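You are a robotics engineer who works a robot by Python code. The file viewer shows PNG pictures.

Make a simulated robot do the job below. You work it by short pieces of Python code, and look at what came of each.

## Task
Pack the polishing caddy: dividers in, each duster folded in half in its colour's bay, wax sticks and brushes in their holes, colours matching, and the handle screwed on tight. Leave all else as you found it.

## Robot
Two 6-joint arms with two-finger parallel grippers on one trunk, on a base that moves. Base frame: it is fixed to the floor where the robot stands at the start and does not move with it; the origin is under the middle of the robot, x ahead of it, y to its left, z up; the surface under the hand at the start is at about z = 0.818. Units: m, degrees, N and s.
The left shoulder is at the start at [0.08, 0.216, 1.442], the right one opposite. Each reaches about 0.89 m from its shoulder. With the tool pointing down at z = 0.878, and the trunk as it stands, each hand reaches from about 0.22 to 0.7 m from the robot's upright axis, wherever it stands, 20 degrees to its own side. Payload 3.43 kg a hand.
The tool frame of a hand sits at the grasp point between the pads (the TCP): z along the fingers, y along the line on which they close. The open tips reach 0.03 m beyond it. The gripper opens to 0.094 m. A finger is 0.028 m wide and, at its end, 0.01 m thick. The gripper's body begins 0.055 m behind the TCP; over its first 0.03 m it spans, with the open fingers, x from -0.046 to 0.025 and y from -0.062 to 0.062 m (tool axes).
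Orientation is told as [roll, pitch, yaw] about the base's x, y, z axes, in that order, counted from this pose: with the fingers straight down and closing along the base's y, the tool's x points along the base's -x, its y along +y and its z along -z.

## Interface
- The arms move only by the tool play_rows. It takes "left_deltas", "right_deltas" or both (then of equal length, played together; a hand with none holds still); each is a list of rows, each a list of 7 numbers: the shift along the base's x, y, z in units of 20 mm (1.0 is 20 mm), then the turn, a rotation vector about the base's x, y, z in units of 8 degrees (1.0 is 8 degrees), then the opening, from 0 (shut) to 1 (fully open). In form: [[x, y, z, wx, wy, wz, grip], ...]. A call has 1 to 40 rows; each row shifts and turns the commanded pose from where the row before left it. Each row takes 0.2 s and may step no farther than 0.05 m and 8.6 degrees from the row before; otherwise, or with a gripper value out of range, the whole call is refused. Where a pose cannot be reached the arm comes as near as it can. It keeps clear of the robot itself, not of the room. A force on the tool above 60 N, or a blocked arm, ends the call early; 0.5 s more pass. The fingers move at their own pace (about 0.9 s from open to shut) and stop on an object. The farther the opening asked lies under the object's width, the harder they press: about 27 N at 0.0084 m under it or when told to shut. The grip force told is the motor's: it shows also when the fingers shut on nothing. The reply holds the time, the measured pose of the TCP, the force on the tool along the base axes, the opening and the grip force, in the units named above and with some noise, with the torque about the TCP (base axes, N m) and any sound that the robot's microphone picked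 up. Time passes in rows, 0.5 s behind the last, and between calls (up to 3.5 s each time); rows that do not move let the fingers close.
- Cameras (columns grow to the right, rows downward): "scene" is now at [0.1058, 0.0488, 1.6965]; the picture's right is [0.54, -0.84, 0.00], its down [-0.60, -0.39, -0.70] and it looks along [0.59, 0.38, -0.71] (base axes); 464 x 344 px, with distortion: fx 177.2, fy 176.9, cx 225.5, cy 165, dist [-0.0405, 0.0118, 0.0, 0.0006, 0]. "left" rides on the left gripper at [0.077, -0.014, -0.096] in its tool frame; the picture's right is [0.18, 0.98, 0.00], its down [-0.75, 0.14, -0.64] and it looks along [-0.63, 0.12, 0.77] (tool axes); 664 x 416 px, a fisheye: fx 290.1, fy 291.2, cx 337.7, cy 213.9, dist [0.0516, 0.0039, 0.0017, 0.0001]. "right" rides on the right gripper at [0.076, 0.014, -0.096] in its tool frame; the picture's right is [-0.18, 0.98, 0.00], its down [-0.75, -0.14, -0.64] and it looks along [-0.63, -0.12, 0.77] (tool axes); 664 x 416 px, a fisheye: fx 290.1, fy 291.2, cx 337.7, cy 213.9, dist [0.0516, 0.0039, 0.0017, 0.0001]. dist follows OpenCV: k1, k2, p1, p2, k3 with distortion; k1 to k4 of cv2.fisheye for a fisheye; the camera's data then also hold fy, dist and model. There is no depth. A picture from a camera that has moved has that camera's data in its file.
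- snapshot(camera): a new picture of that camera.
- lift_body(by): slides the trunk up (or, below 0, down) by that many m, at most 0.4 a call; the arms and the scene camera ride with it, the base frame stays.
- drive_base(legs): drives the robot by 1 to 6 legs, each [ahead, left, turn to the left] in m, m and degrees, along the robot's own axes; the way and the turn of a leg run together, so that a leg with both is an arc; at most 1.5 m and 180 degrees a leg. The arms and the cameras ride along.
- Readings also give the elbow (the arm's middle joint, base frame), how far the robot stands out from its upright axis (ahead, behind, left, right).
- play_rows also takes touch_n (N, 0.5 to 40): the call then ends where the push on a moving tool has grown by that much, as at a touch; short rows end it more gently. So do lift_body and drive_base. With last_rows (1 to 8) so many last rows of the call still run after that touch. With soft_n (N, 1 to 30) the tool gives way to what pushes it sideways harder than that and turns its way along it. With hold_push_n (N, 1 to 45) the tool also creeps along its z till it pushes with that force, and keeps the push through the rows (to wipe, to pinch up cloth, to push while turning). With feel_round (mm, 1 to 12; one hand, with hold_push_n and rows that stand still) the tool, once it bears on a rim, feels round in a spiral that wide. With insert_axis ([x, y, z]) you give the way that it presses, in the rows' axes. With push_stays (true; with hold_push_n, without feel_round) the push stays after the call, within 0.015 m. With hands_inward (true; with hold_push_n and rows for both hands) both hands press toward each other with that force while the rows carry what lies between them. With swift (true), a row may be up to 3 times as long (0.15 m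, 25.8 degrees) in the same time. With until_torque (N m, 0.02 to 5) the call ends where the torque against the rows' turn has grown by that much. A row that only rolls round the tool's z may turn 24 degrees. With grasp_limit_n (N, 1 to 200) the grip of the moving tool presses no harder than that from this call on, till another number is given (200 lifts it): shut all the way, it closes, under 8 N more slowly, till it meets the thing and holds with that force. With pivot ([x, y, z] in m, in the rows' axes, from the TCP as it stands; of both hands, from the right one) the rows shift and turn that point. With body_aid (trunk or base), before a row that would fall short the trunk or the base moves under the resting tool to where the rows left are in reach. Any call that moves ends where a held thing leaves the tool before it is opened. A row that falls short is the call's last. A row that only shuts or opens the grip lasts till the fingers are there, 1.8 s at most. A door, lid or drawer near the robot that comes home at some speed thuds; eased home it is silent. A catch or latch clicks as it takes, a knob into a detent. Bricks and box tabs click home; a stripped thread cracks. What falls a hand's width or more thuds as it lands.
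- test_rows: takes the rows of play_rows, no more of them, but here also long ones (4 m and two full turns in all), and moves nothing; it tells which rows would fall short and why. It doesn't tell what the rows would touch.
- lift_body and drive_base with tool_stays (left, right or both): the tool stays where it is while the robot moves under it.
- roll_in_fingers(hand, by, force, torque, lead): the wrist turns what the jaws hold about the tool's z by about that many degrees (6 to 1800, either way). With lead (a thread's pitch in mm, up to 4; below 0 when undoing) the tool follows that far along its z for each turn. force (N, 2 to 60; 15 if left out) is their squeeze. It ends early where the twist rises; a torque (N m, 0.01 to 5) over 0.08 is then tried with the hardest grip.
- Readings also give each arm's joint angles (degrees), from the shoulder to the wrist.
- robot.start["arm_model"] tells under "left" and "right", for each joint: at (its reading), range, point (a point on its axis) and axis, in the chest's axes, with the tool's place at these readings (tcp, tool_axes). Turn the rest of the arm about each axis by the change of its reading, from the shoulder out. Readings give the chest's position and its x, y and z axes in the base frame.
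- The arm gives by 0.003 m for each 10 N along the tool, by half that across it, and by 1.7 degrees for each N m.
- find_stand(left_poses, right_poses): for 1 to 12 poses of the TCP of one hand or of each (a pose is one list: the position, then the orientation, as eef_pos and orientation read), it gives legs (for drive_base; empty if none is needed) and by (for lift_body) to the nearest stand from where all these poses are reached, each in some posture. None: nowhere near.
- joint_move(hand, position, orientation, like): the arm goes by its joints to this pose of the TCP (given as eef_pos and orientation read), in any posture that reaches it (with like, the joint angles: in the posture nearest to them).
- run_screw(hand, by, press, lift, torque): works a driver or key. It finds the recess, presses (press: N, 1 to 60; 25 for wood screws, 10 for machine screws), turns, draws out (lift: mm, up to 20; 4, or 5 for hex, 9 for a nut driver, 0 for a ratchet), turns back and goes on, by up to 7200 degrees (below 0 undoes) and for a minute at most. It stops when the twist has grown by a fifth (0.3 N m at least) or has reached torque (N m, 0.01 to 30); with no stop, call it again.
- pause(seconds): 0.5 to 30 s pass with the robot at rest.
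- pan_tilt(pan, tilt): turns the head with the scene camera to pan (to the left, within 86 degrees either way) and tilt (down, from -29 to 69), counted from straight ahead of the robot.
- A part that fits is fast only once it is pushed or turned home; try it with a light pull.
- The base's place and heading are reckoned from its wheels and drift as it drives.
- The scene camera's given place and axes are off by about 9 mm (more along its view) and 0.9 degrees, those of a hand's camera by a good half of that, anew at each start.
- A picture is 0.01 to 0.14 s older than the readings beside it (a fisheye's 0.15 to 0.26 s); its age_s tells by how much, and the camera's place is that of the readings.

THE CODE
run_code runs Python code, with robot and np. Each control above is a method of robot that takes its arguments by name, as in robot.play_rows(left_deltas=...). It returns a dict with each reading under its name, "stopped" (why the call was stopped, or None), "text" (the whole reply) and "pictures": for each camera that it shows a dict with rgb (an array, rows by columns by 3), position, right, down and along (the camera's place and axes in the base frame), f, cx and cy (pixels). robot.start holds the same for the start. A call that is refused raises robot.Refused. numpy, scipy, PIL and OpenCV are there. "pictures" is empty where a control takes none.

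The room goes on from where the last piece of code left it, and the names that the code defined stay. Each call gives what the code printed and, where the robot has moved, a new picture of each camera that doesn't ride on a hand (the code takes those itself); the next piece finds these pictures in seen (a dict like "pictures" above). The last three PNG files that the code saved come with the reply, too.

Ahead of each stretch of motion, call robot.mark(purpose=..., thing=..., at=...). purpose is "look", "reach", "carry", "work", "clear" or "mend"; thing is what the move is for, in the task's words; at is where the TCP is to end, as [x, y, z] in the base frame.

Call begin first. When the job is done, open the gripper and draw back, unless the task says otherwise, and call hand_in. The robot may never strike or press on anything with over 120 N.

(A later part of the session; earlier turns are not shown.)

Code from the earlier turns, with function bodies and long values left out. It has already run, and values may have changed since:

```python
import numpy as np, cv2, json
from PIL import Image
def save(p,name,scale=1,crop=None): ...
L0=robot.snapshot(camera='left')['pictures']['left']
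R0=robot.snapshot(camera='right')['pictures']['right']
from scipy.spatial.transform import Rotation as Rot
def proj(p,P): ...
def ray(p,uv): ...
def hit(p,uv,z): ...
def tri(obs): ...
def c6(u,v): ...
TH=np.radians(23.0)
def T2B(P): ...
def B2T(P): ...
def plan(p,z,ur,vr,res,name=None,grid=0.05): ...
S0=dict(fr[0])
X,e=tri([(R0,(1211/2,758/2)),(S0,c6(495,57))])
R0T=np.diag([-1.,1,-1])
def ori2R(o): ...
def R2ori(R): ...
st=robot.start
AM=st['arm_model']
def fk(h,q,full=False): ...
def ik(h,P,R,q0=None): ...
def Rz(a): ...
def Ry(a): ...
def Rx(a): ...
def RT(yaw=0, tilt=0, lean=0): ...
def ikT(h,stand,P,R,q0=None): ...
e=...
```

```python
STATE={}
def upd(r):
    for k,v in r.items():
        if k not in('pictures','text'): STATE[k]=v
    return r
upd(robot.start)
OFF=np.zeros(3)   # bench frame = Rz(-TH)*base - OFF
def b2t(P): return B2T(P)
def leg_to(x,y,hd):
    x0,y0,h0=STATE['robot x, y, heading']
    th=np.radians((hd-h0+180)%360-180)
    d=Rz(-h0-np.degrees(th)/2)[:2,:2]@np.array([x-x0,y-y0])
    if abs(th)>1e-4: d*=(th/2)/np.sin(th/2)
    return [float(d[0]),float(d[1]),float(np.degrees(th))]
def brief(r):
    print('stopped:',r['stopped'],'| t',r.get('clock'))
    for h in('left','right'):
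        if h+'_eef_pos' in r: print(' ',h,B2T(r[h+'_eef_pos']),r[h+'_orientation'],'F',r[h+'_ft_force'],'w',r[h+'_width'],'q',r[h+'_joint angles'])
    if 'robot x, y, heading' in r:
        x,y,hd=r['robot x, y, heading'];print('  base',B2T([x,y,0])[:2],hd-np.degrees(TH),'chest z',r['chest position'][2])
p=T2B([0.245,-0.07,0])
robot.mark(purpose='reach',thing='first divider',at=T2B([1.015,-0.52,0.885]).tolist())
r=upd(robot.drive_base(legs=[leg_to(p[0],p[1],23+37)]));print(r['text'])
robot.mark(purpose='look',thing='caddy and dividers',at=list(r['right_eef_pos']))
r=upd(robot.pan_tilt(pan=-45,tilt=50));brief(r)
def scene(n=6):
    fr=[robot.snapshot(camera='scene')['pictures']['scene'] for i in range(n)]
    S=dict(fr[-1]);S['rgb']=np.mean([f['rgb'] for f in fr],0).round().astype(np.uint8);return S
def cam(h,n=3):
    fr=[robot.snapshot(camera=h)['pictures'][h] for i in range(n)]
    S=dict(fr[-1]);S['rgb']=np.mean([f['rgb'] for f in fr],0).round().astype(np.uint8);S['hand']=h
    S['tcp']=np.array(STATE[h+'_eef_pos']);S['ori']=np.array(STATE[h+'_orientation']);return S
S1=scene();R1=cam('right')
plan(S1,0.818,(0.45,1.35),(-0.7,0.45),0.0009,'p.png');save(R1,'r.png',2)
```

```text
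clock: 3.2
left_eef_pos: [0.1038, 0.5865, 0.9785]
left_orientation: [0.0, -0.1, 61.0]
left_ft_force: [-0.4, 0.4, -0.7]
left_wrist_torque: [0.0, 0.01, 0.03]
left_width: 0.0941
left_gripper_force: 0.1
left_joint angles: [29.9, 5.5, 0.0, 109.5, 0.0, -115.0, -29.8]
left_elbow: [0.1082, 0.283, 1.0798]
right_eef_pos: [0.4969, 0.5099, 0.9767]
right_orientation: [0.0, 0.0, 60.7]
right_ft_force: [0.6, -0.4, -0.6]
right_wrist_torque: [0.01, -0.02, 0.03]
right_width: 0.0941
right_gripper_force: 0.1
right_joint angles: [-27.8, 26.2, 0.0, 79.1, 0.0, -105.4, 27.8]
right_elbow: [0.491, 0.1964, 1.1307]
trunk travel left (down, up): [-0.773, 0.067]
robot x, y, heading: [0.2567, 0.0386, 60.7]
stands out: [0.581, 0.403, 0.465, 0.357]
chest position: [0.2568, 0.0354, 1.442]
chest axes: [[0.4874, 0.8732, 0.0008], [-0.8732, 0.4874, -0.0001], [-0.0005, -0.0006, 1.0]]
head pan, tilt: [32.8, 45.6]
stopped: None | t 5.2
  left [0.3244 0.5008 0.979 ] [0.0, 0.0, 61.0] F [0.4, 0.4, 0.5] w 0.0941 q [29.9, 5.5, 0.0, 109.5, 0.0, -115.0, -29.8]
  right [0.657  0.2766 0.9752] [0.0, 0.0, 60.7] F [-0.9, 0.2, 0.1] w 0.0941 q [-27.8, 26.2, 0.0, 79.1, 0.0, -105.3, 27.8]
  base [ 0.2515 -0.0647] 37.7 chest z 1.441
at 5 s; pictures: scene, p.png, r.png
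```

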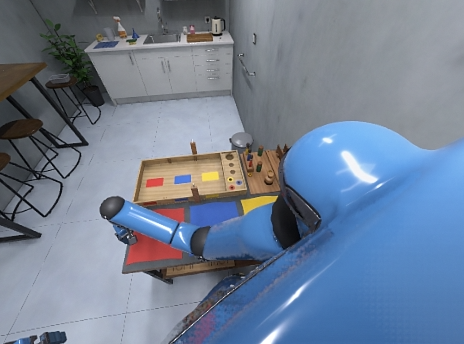

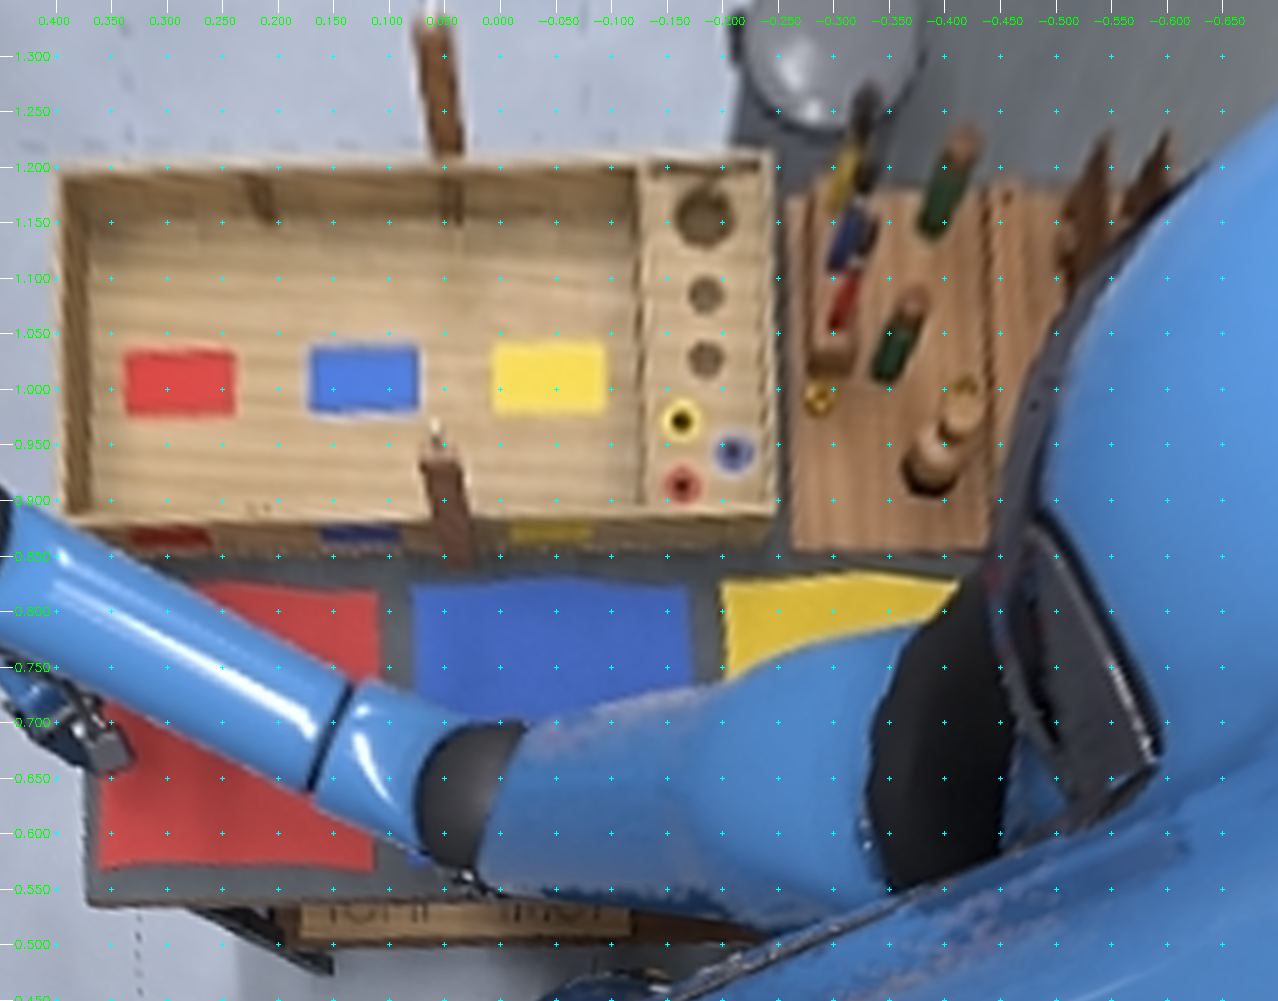

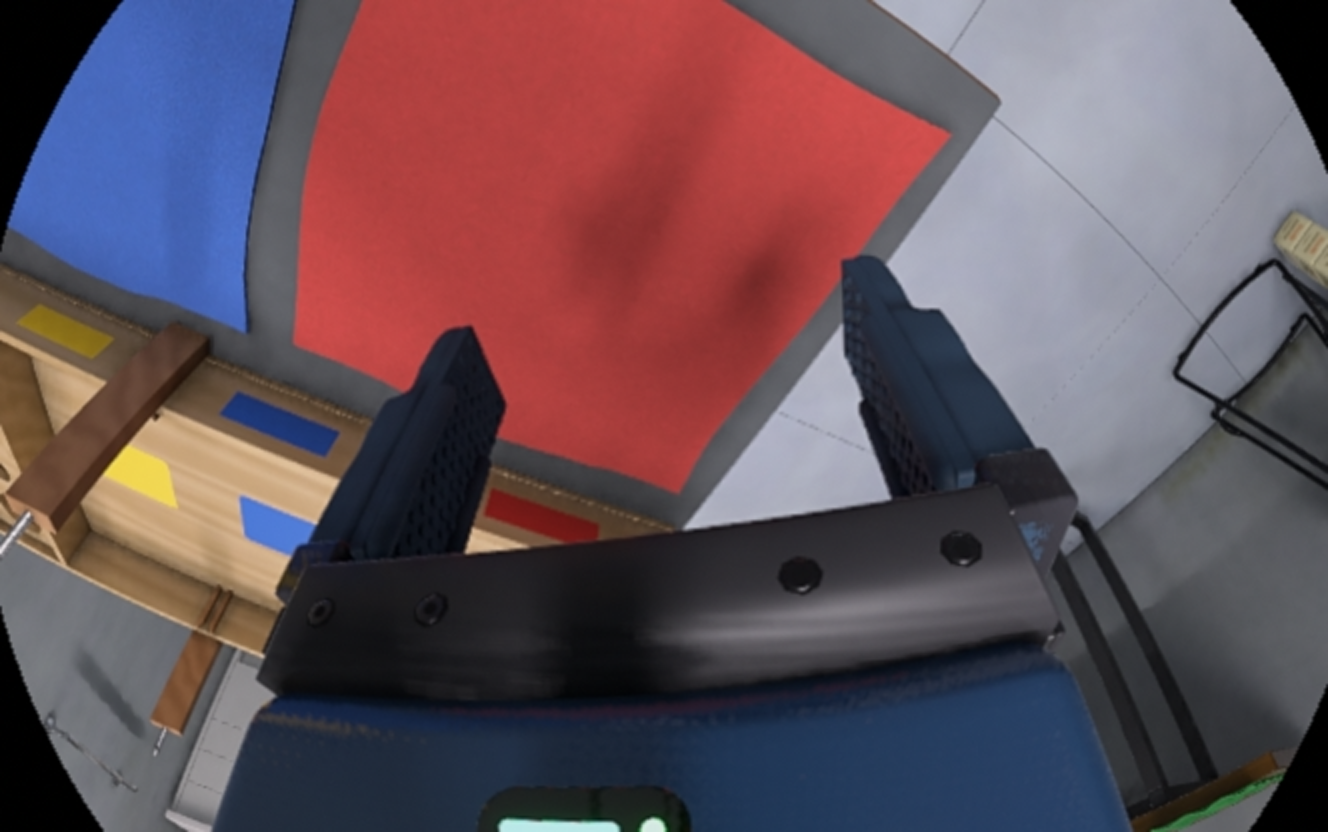

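```python
from scipy.spatial.transform import Slerp
from scipy.interpolate import PchipInterpolator
RB=Rz(np.degrees(TH))
def poseT(h):
    return B2T(STATE[h+'_eef_pos']), RB.T@ori2R(STATE[h+'_orientation'])
GRIP={'left':1.0,'right':1.0}
def mkpath(h,wps,start=None):
    P0,R0_=start if start is not None else poseT(h)
    Ps=[P0];Rs=[R0_];Gs=[GRIP[h]]
    for w in wps:
        Ps.append(np.array(w[0],float) if w[0] is not None else Ps[-1]);Rs.append(w[1] if len(w)>1 and w[1] is not None else Rs[-1]);Gs.append(w[2] if len(w)>2 and w[2] is not None else Gs[-1])
    return np.array(Ps),Rs,np.array(Gs)
def seglen(Ps,Rs,step,rstep):
    return np.array([max(np.linalg.norm(Ps[i+1]-Ps[i])/step,np.degrees(Rot.from_matrix(Rs[i+1]@Rs[i].T).magnitude())/rstep,1e-3) for i in range(len(Ps)-1)])
def mkrows(paths,step=0.035,rstep=6.5,ease=True,smooth=True,nmin=1,hold=0):
    L=np.max([seglen(p[0],p[1],step,rstep) for p in paths.values()],0)
    s=np.r_[0,np.cumsum(L)]
    n=max(nmin,int(np.ceil(s[-1]+(1.0 if ease and s[-1]>2 else 0)-1e-6)))
    while True:
        w=np.ones(n)
        if ease and n>=4: w[0]=w[-1]=0.5
        ts=np.r_[0,np.cumsum(w)]/w.sum()*s[-1];ts[-1]=s[-1]
        out={};ok=True
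        for h,(Ps,Rs,Gs) in paths.items():
            P=PchipInterpolator(s,Ps)(ts) if smooth and len(Ps)>2 else np.array([np.interp(ts,s,Ps[:,k]) for k in range(3)]).T
            R=Slerp(s,Rot.from_matrix(np.array(Rs)))(ts);G=np.interp(ts,s,Gs)
            rows=[]
            for i in range(n):
                dp=RB@(P[i+1]-P[i]);dr=RB@np.degrees((R[i+1]*R[i].inv()).as_rotvec())
                if np.linalg.norm(dp)>0.049 or np.linalg.norm(dr)>8.5: ok=False
                rows.append([float(x) for x in np.r_[dp/0.02,dr/8,np.clip(G[i+1],0,1)]])
            rows+= [[0,0,0,0,0,0,float(Gs[-1])]]*hold
            out[h+'_deltas']=rows
        if ok: return out
        n+=1
def go(left=None,right=None,test=False,step=0.035,rstep=6.5,ease=True,smooth=True,nmin=1,hold=0,quiet=False,start={},**kw):
    paths={h:mkpath(h,w,start.get(h)) for h,w in(('left',left),('right',right)) if w is not None}
    rows=mkrows(paths,step,rstep,ease,smooth,nmin,hold)
    if test:
        r=robot.test_rows(**rows);print(len(list(rows.values())[0]),'rows:',r['text']);return r
    r=upd(robot.play_rows(**rows,**kw))
    for h in paths: GRIP[h]=float(paths[h][2][-1])
    if not quiet: brief(r)
    return r
def mark(purpose,thing,P): robot.mark(purpose=purpose,thing=thing,at=[float(x) for x in T2B(P)])
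W=[([0.84,0.17,1.06],RT(0,18),0.8),([0.86,0.034,1.06],RT(0,18),0.8),([0.88,-0.28,1.06],RT(0,18),0.6),([0.90,-0.49,1.06],RT(0,18),0.4)]
go(right=W,test=True)
```

```text
27 rows: every row is in reach
at 5 s; pictures: scene
```

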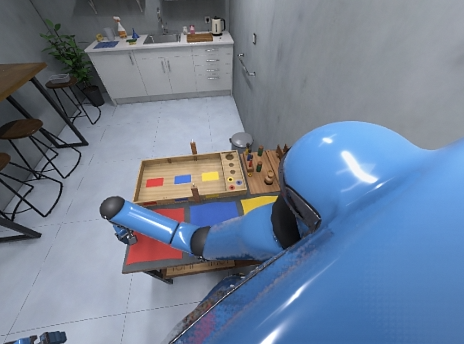

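```python
PIC={}
mark('reach','first divider',[1.015,-0.52,0.885])
go(right=[([0.85,0.19,1.06],RT(0,18),1.0)]);PIC['a']=cam('right',4)
go(right=[([0.87,0.02,1.06],RT(0,18),1.0)]);PIC['b']=cam('right',4)
go(right=[([0.88,-0.28,1.05],RT(0,18),1.0)]);PIC['c']=cam('right',4)
for k in 'abc': save(PIC[k],k+'.png',2)
```

```text
stopped: None | t 7.3
  left [0.3243 0.5008 0.9791] [0.0, 0.0, 61.0] F [-0.3, 0.3, -1.1] w 0.0941 q [29.9, 5.5, 0.0, 109.5, 0.0, -115.0, -29.8]
  right [0.8508 0.1889 1.0607] [0.1, -18.0, 23.3] F [0.0, -0.4, -0.3] w 0.0941 q [-10.0, 29.1, 0.0, 88.4, -13.5, -104.6, 42.6]
  base [ 0.2515 -0.0647] 37.7 chest z 1.441
stopped: None | t 9.0
  left [0.3244 0.501  0.979 ] [0.0, 0.0, 61.0] F [0.0, 0.4, -0.2] w 0.0941 q [29.9, 5.5, 0.0, 109.5, 0.0, -115.0, -29.8]
  right [0.8697 0.0204 1.0595] [0.2, -18.0, 22.9] F [0.8, -0.9, -1.0] w 0.0941 q [7.9, 15.8, 0.0, 109.4, -9.3, -109.1, 25.8]
  base [ 0.2515 -0.0647] 37.7 chest z 1.441
stopped: None | t 11.6
  left [0.3244 0.501  0.979 ] [0.0, 0.0, 61.0] F [0.2, -0.8, 0.9] w 0.0941 q [29.9, 5.5, 0.0, 109.5, 0.0, -115.0, -29.8]
  right [ 0.8806 -0.2802  1.0508] [-0.4, -18.0, 23.1] F [0.2, 0.2, 0.5] w 0.0941 q [51.7, 10.4, 0.0, 115.1, 4.2, -107.9, -12.0]
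  base [ 0.2515 -0.0647] 37.7 chest z 1.441
at 12 s; pictures: scene, a.png, b.png, c.png
```

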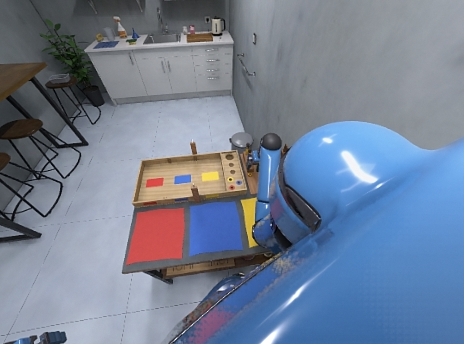

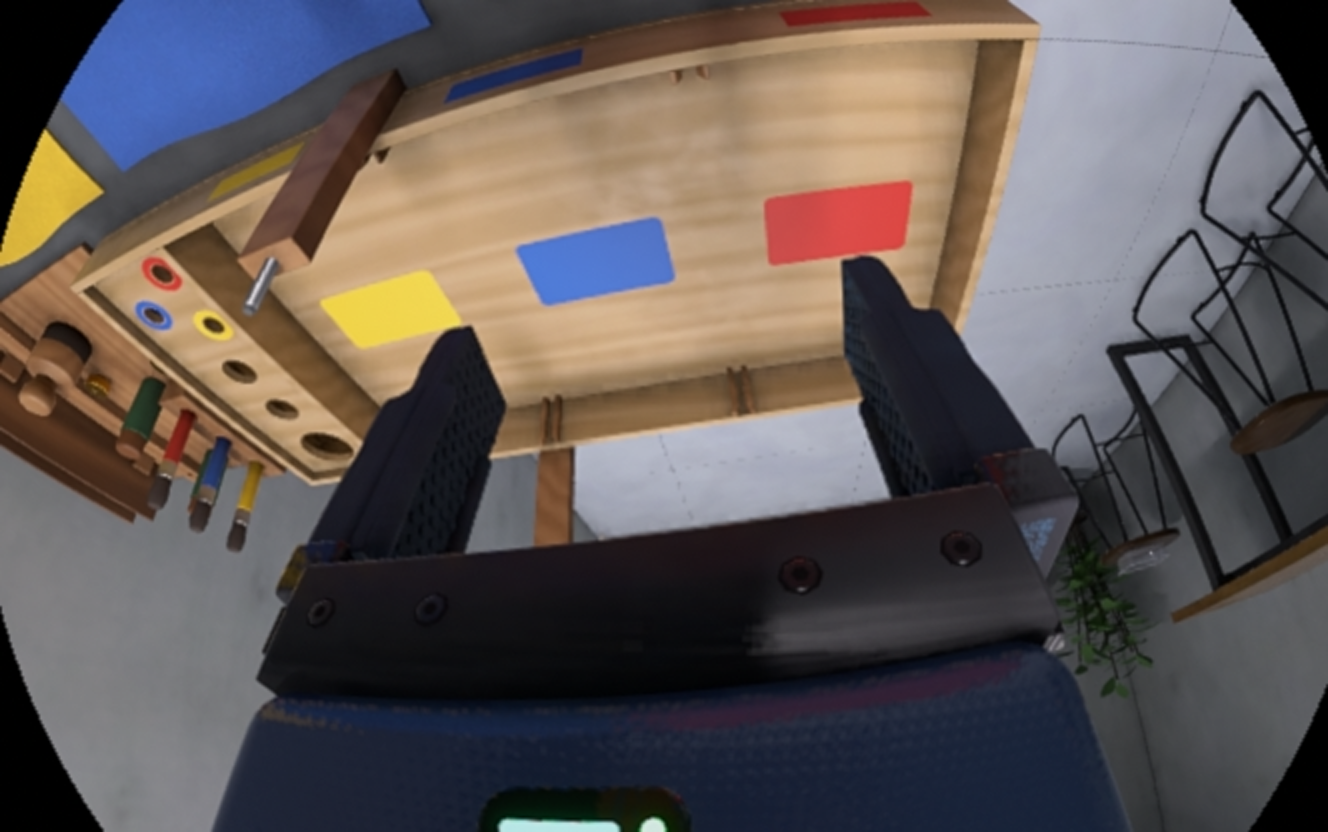

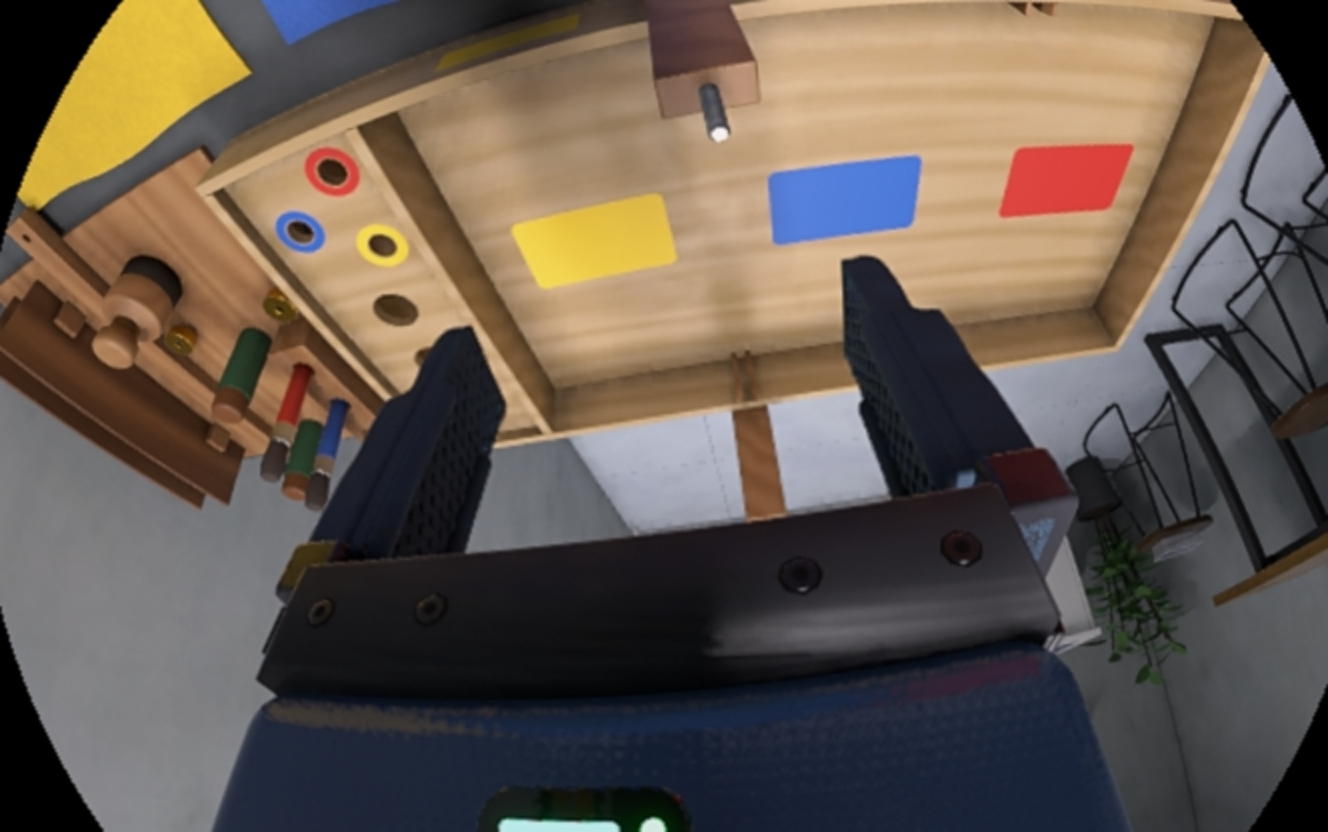

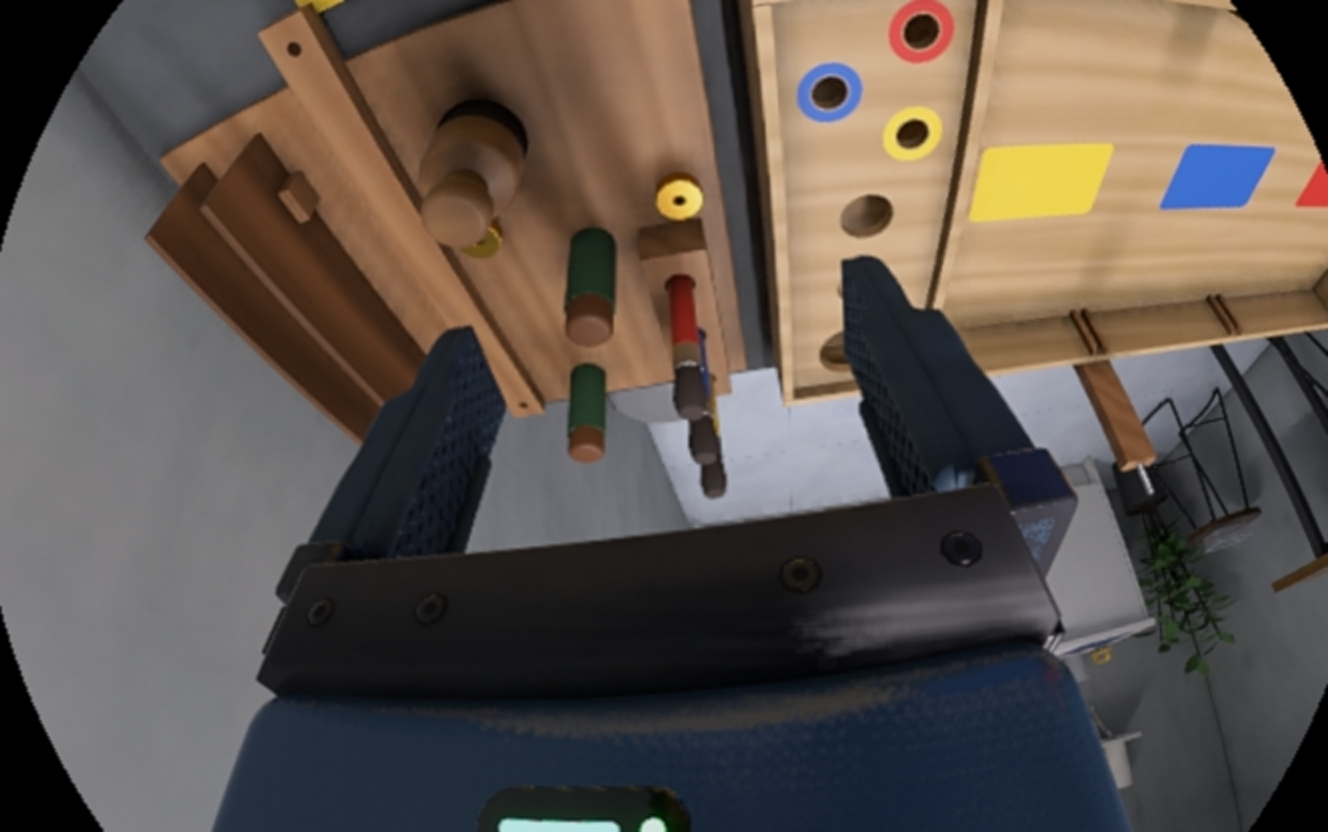

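```python
go(right=[([0.89,-0.515,1.01],RT(0,18),0.55)]);PIC['d']=cam('right',4)
save(PIC['d'],'d.png',2)
```

```text
stopped: None | t 13.6
  left [0.3245 0.5008 0.9791] [0.0, 0.0, 61.0] F [0.1, -0.3, 0.1] w 0.0941 q [29.9, 5.5, 0.0, 109.5, 0.0, -115.0, -29.8]
  right [ 0.8874 -0.5154  1.0099] [0.3, -18.1, 22.9] F [0.6, -0.3, 0.3] w 0.0522 q [78.9, 25.6, 0.0, 84.5, 11.9, -96.2, -38.3]
  base [ 0.2515 -0.0647] 37.7 chest z 1.441
at 14 s; pictures: scene, d.png
```

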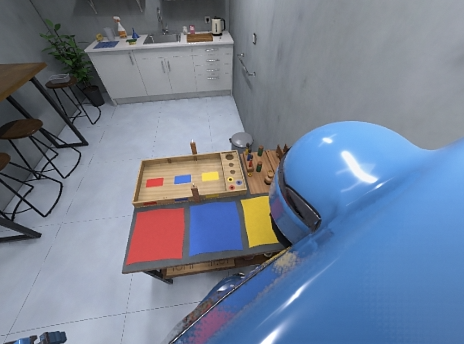

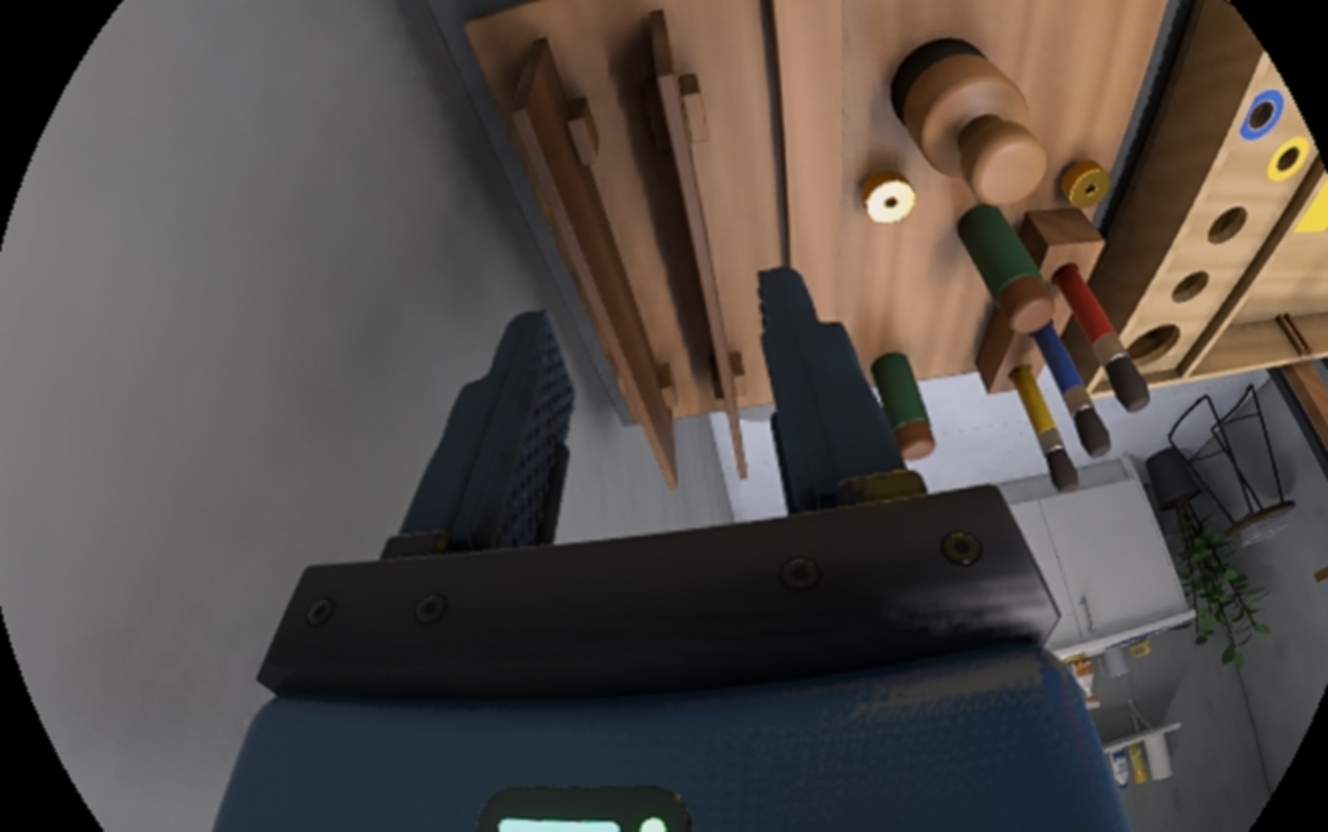

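```python
PIC['r1']=R1
def rect(p,C,e1,e2,h1,h2,res):
    a=np.arange(-h1,h1+res/2,res);b=np.arange(-h2,h2+res/2,res)
    A,B=np.meshgrid(a,b,indexing='ij')
    P=np.array(C)+A[...,None]*np.array(e1)+B[...,None]*np.array(e2)
    uv=proj(p,T2B(P.reshape(-1,3))).reshape(A.shape+(2,)).astype(np.float32)
    return cv2.remap(p['rgb'],uv[...,0],uv[...,1],cv2.INTER_CUBIC),P
from scipy import ndimage as ndi
def score(im,col):
    f=im.astype(float)+1;r,g,b=f[...,0],f[...,1],f[...,2];s=r+g+b
    return {'r':(r-g)/s,'b':(b-r)/s,'y':(g-b)/s,'k':-s/300}[col]
def hitT(p,uv,val,axis=2):
    d=B2T(ray(p,uv));o=B2T(p['position']);t=(val-o[axis])/d[:,axis];return o+d*t[:,None]
def blob(p,uv,val,col,h1,h2,axis=2,res=0.0004,info=False):
    C=hitT(p,uv,val,axis)[0]
    e1,e2={2:([1,0,0],[0,1,0]),0:([0,0,1],[0,1,0])}[axis]
    for it in range(2):
        im,P=rect(p,C,e1,e2,h1,h2,res);s=ndi.gaussian_filter(score(im,col),1)
        th=(np.percentile(s,93)+np.percentile(s,30))/2
        m=ndi.binary_fill_holes(s>th);lab,n=ndi.label(m)
        c=lab[m.shape[0]//2,m.shape[1]//2]
        if c==0: c=1+np.argmax(ndi.sum(m,lab,range(1,n+1)))
        m=lab==c;C=P[m].mean(0)
    if info: return C,m.sum()*res*res,P[m]
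    return proj(p,T2B(C))[0]
OBS={}
def add(n,k,uv): OBS.setdefault(n,{})[k]=np.array(uv,float)
def h2(x,y): return [(x+.5)/2-.5,(y+.5)/2-.5]
for n,col,z,h1,h2_,seeds in [
 ('mR','r',0.826,0.045,0.07,dict(a=(838,222),b=(1066,181))),
 ('mB','b',0.826,0.045,0.07,dict(a=(597,262),b=(845,200),c=(1218,177))),
 ('mY','y',0.826,0.045,0.07,dict(a=(390,308),b=(595,242),c=(1042,182))),
 ('rR','r',0.865,0.022,0.022,dict(a=(162,273),b=(332,172),c=(921,31))),
 ('rB','b',0.865,0.022,0.022,dict(a=(154,315),b=(300,231),c=(829,92),d=(1262,114))),
 ('rY','y',0.865,0.022,0.022,dict(a=(213,325),b=(382,245),c=(912,133),d=(1288,159))),
 ('h1','k',0.865,0.022,0.022,dict(a=(239,371),b=(396,310),c=(867,215),d=(1227,225))),
 ('h2','k',0.865,0.022,0.022,dict(a=(282,408),d=(1190,286))),
 ('h3','k',0.865,0.033,0.033,dict(a=(326,443)))]:
    for k,s in seeds.items():
        uv=blob(PIC[k],h2(*s),z,col,h1,h2_);add(n,k,uv)
for n,col,seeds in [('sR','r',dict(a=(855,13),r1=(541,517))),('sB','b',dict(a=(515,75),r1=(279,423))),('sY','y',dict(r1=(65,331),a=(257,170),b=(508,41)))]:
    for k,s in seeds.items(): add(n,k,h2(*s))
for n,seeds in dict(stud=dict(a=(250,308),b=(720,134)),fstud=dict(c=(1149,493),r1=(158,754)),nut1=dict(b=(278,306),c=(679,200),d=(1089,188)),nut2=dict(a=(98,386),b=(180,343),d=(890,202)),
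   bfl=dict(a=(429,26),r1=(247,332)),bfr=dict(a=(124,171),b=(289,44)),yfl=dict(a=(104,191),b=(251,72)),
   wax1=dict(b=(228,411),c=(590,326),d=(1032,314)),wax2=dict(b=(295,490),c=(587,451),d=(919,447)),
   cNL=dict(a=(1040,24)),cNR=dict(a=(72,288),b=(196,188)),hh1=dict(b=(26,238),c=(293,49)),bNR=dict(c=(159,158),d=(466,24)),
   d1n=dict(c=(202,209),d=(663,74)),d2n=dict(c=(146,238),d=(520,110)),d1f=dict(a=(152,519),b=(228,504),d=(743,477)),d2f=dict(a=(133,522),b=(201,507),d=(674,489))).items():
    for k,s in seeds.items(): add(n,k,h2(*s))
for n,o in OBS.items():
    if len(o)>1:
        X,e=tri([(PIC[k],uv) for k,uv in o.items()]);print(n,B2T(X),e)
```

```text
mR [1.0027 0.2884 0.8208] [array([0.1, 0.3]), array([-0.1, -0.3])]
mB [1.0054 0.1218 0.8198] [array([0.6, 0.1]), array([-0.9, -0.2]), array([0.3, 0.1])]
mY [ 1.0053 -0.0452  0.8219] [array([0.4, 0. ]), array([-0.6, -0.2]), array([0.2, 0.2])]
rR [ 0.8835 -0.1593  0.8598] [array([0.6, 0.1]), array([-0.9, -0.1]), array([ 0.3, -0. ])]
rB [ 0.9116 -0.2033  0.8592] [array([ 0.3, -0.3]), array([-0.6, -0.6]), array([-0.3, -0.2]), array([0.2, 1.4])]
rY [ 0.9397 -0.1595  0.8586] [array([ 0.6, -0.4]), array([-0.9, -0.6]), array([-0.5, -0.1]), array([0.5, 1.3])]
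h1 [ 0.9917 -0.1808  0.858 ] [array([ 0.4, -0.4]), array([-0.5, -0.7]), array([-0.5, -0.1]), array([0.5, 1.5])]
h2 [ 1.0466 -0.1814  0.8575] [array([-0.1, -0.7]), array([0.1, 0.9])]
sR [0.8484 0.2862 0.8489] [array([-0.3, -0. ]), array([0.2, 0.2])]
sB [0.8496 0.1234 0.851 ] [array([ 0.2, -0. ]), array([-0.2, -0.1])]
sY [ 0.8521 -0.042   0.8493] [array([-0.2, -1.1]), array([-0.1,  1.4]), array([ 1.2, -0.5])]
stud [0.8447 0.04   0.9901] [array([0.6, 1.3]), array([-0.5, -2. ])]
fstud [1.1721 0.0428 0.987 ] [array([0.5, 1.3]), array([ 0.2, -1.2])]
nut1 [ 0.9766 -0.2858  0.8364] [array([0.3, 0. ]), array([-0.6, -0.8]), array([0.3, 0.9])]
nut2 [ 0.9763 -0.409   0.8359] [array([-0.2,  0.5]), array([ 0.1, -1.1]), array([-0. ,  0.9])]
bfl [0.8203 0.0832 0.8225] [array([ 1.4, -0.2]), array([-1.1, -0.5])]
bfr [ 0.8186 -0.1659  0.8191] [array([0.1, 0.2]), array([-0.2, -0.2])]
yfl [ 0.8229 -0.1976  0.8186] [array([0.1, 0.1]), array([-0.1, -0.2])]
wax1 [ 1.0081 -0.3445  0.8967] [array([-0.2, -1. ]), array([0.1, 0.8]), array([0.1, 0.8])]
wax2 [ 1.1365 -0.3859  0.8967] [array([-0.2, -0.4]), array([ 0.4, -0.4]), array([-0.1,  1.1])]
cNR [ 0.8548 -0.2348  0.8709] [array([-0.1, -0.1]), array([0.1, 0.1])]
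hh1 [ 0.8284 -0.4488  0.8402] [array([-0.1, -0.1]), array([0.1, 0.3])]
bNR [ 0.8487 -0.5873  0.8247] [array([-0.1, -0.1]), array([0. , 0.2])]
d1n [ 0.8648 -0.51    0.8939] [array([-0.5, -1.4]), array([0.4, 2.3])]
d2n [ 0.8644 -0.5577  0.8957] [array([-0.3, -0.9]), array([0.3, 1.6])]
d1f [ 1.1526 -0.509   0.8916] [array([ 0.4, -0.1]), array([-0.5, -0.6]), array([0.2, 1.2])]
d2f [ 1.1541 -0.5591  0.8917] [array([ 0.1, -0.3]), array([-0.2,  0.1]), array([0.1, 0.4])]
at 14 s; pictures: none, as the robot has not moved
```

```python
def zoom(p,x0,y0,w,h,sc,gamma=1.0,ticks=10):
    a=p['rgb'][y0:y0+h,x0:x0+w].astype(float)/255
    a=(np.clip(a**gamma,0,1)*255).astype(np.uint8)
    a=np.ascontiguousarray(cv2.resize(a,None,fx=sc,fy=sc,interpolation=cv2.INTER_CUBIC))
    for x in range((x0//ticks+1)*ticks,x0+w,ticks):
        c=int((x-x0+.5)*sc);cv2.line(a,(c,0),(c,8),(0,255,0),1);cv2.putText(a,str(x),(c-12,20),0,0.4,(0,255,0),1)
    for y in range((y0//ticks+1)*ticks,y0+h,ticks):
        c=int((y-y0+.5)*sc);cv2.line(a,(0,c),(8,c),(0,255,0),1);cv2.putText(a,str(y),(10,c+4),0,0.4,(0,255,0),1)
    return a
def sheet(ims,name,cols=None):
    cols=cols or len(ims);H=max(i.shape[0] for i in ims);W=max(i.shape[1] for i in ims)
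    rows=(len(ims)+cols-1)//cols;o=np.zeros((rows*(H+4),cols*(W+4),3),np.uint8)
    for k,i in enumerate(ims): o[(k//cols)*(H+4):(k//cols)*(H+4)+i.shape[0],(k%cols)*(W+4):(k%cols)*(W+4)+i.shape[1]]=i
    Image.fromarray(o).save(name)
sheet([zoom(PIC['a'],200,150,70,100,6,0.6),zoom(PIC['a'],405,115,70,100,6,0.6),zoom(PIC['r1'],200,150,70,100,6,0.6),zoom(PIC['d'],235,140,70,100,6,0.6),zoom(PIC['d'],360,120,70,100,6,0.6),zoom(PIC['r1'],405,115,70,100,6,0.6)],'z1.png',3)
sheet([zoom(PIC['d'],245,10,50,55,9,0.7),zoom(PIC['d'],310,0,50,55,9,0.7),zoom(PIC['d'],325,200,55,55,8,0.7),zoom(PIC['c'],65,75,50,55,9,0.7),zoom(PIC['c'],90,60,50,55,9,0.7),zoom(PIC['b'],85,215,50,55,9,0.7)],'z2.png',3)
sheet([zoom(PIC['a'],320,15,50,40,9,0.8),zoom(PIC['a'],345,175,50,40,9,0.8),zoom(PIC['a'],165,60,50,40,9,0.8),zoom(PIC['a'],250,190,50,40,9,0.8),zoom(PIC['b'],350,168,50,40,9,0.8),zoom(PIC['b'],492,0,50,40,9,0.8),zoom(PIC['c'],520,145,50,40,9,0.8),zoom(PIC['c'],585,138,50,40,9,0.8),zoom(PIC['r1'],85,285,50,40,9,0.8)],'z3.png',3)
```

```text
at 14 s; pictures: z1.png, z2.png, z3.png
```

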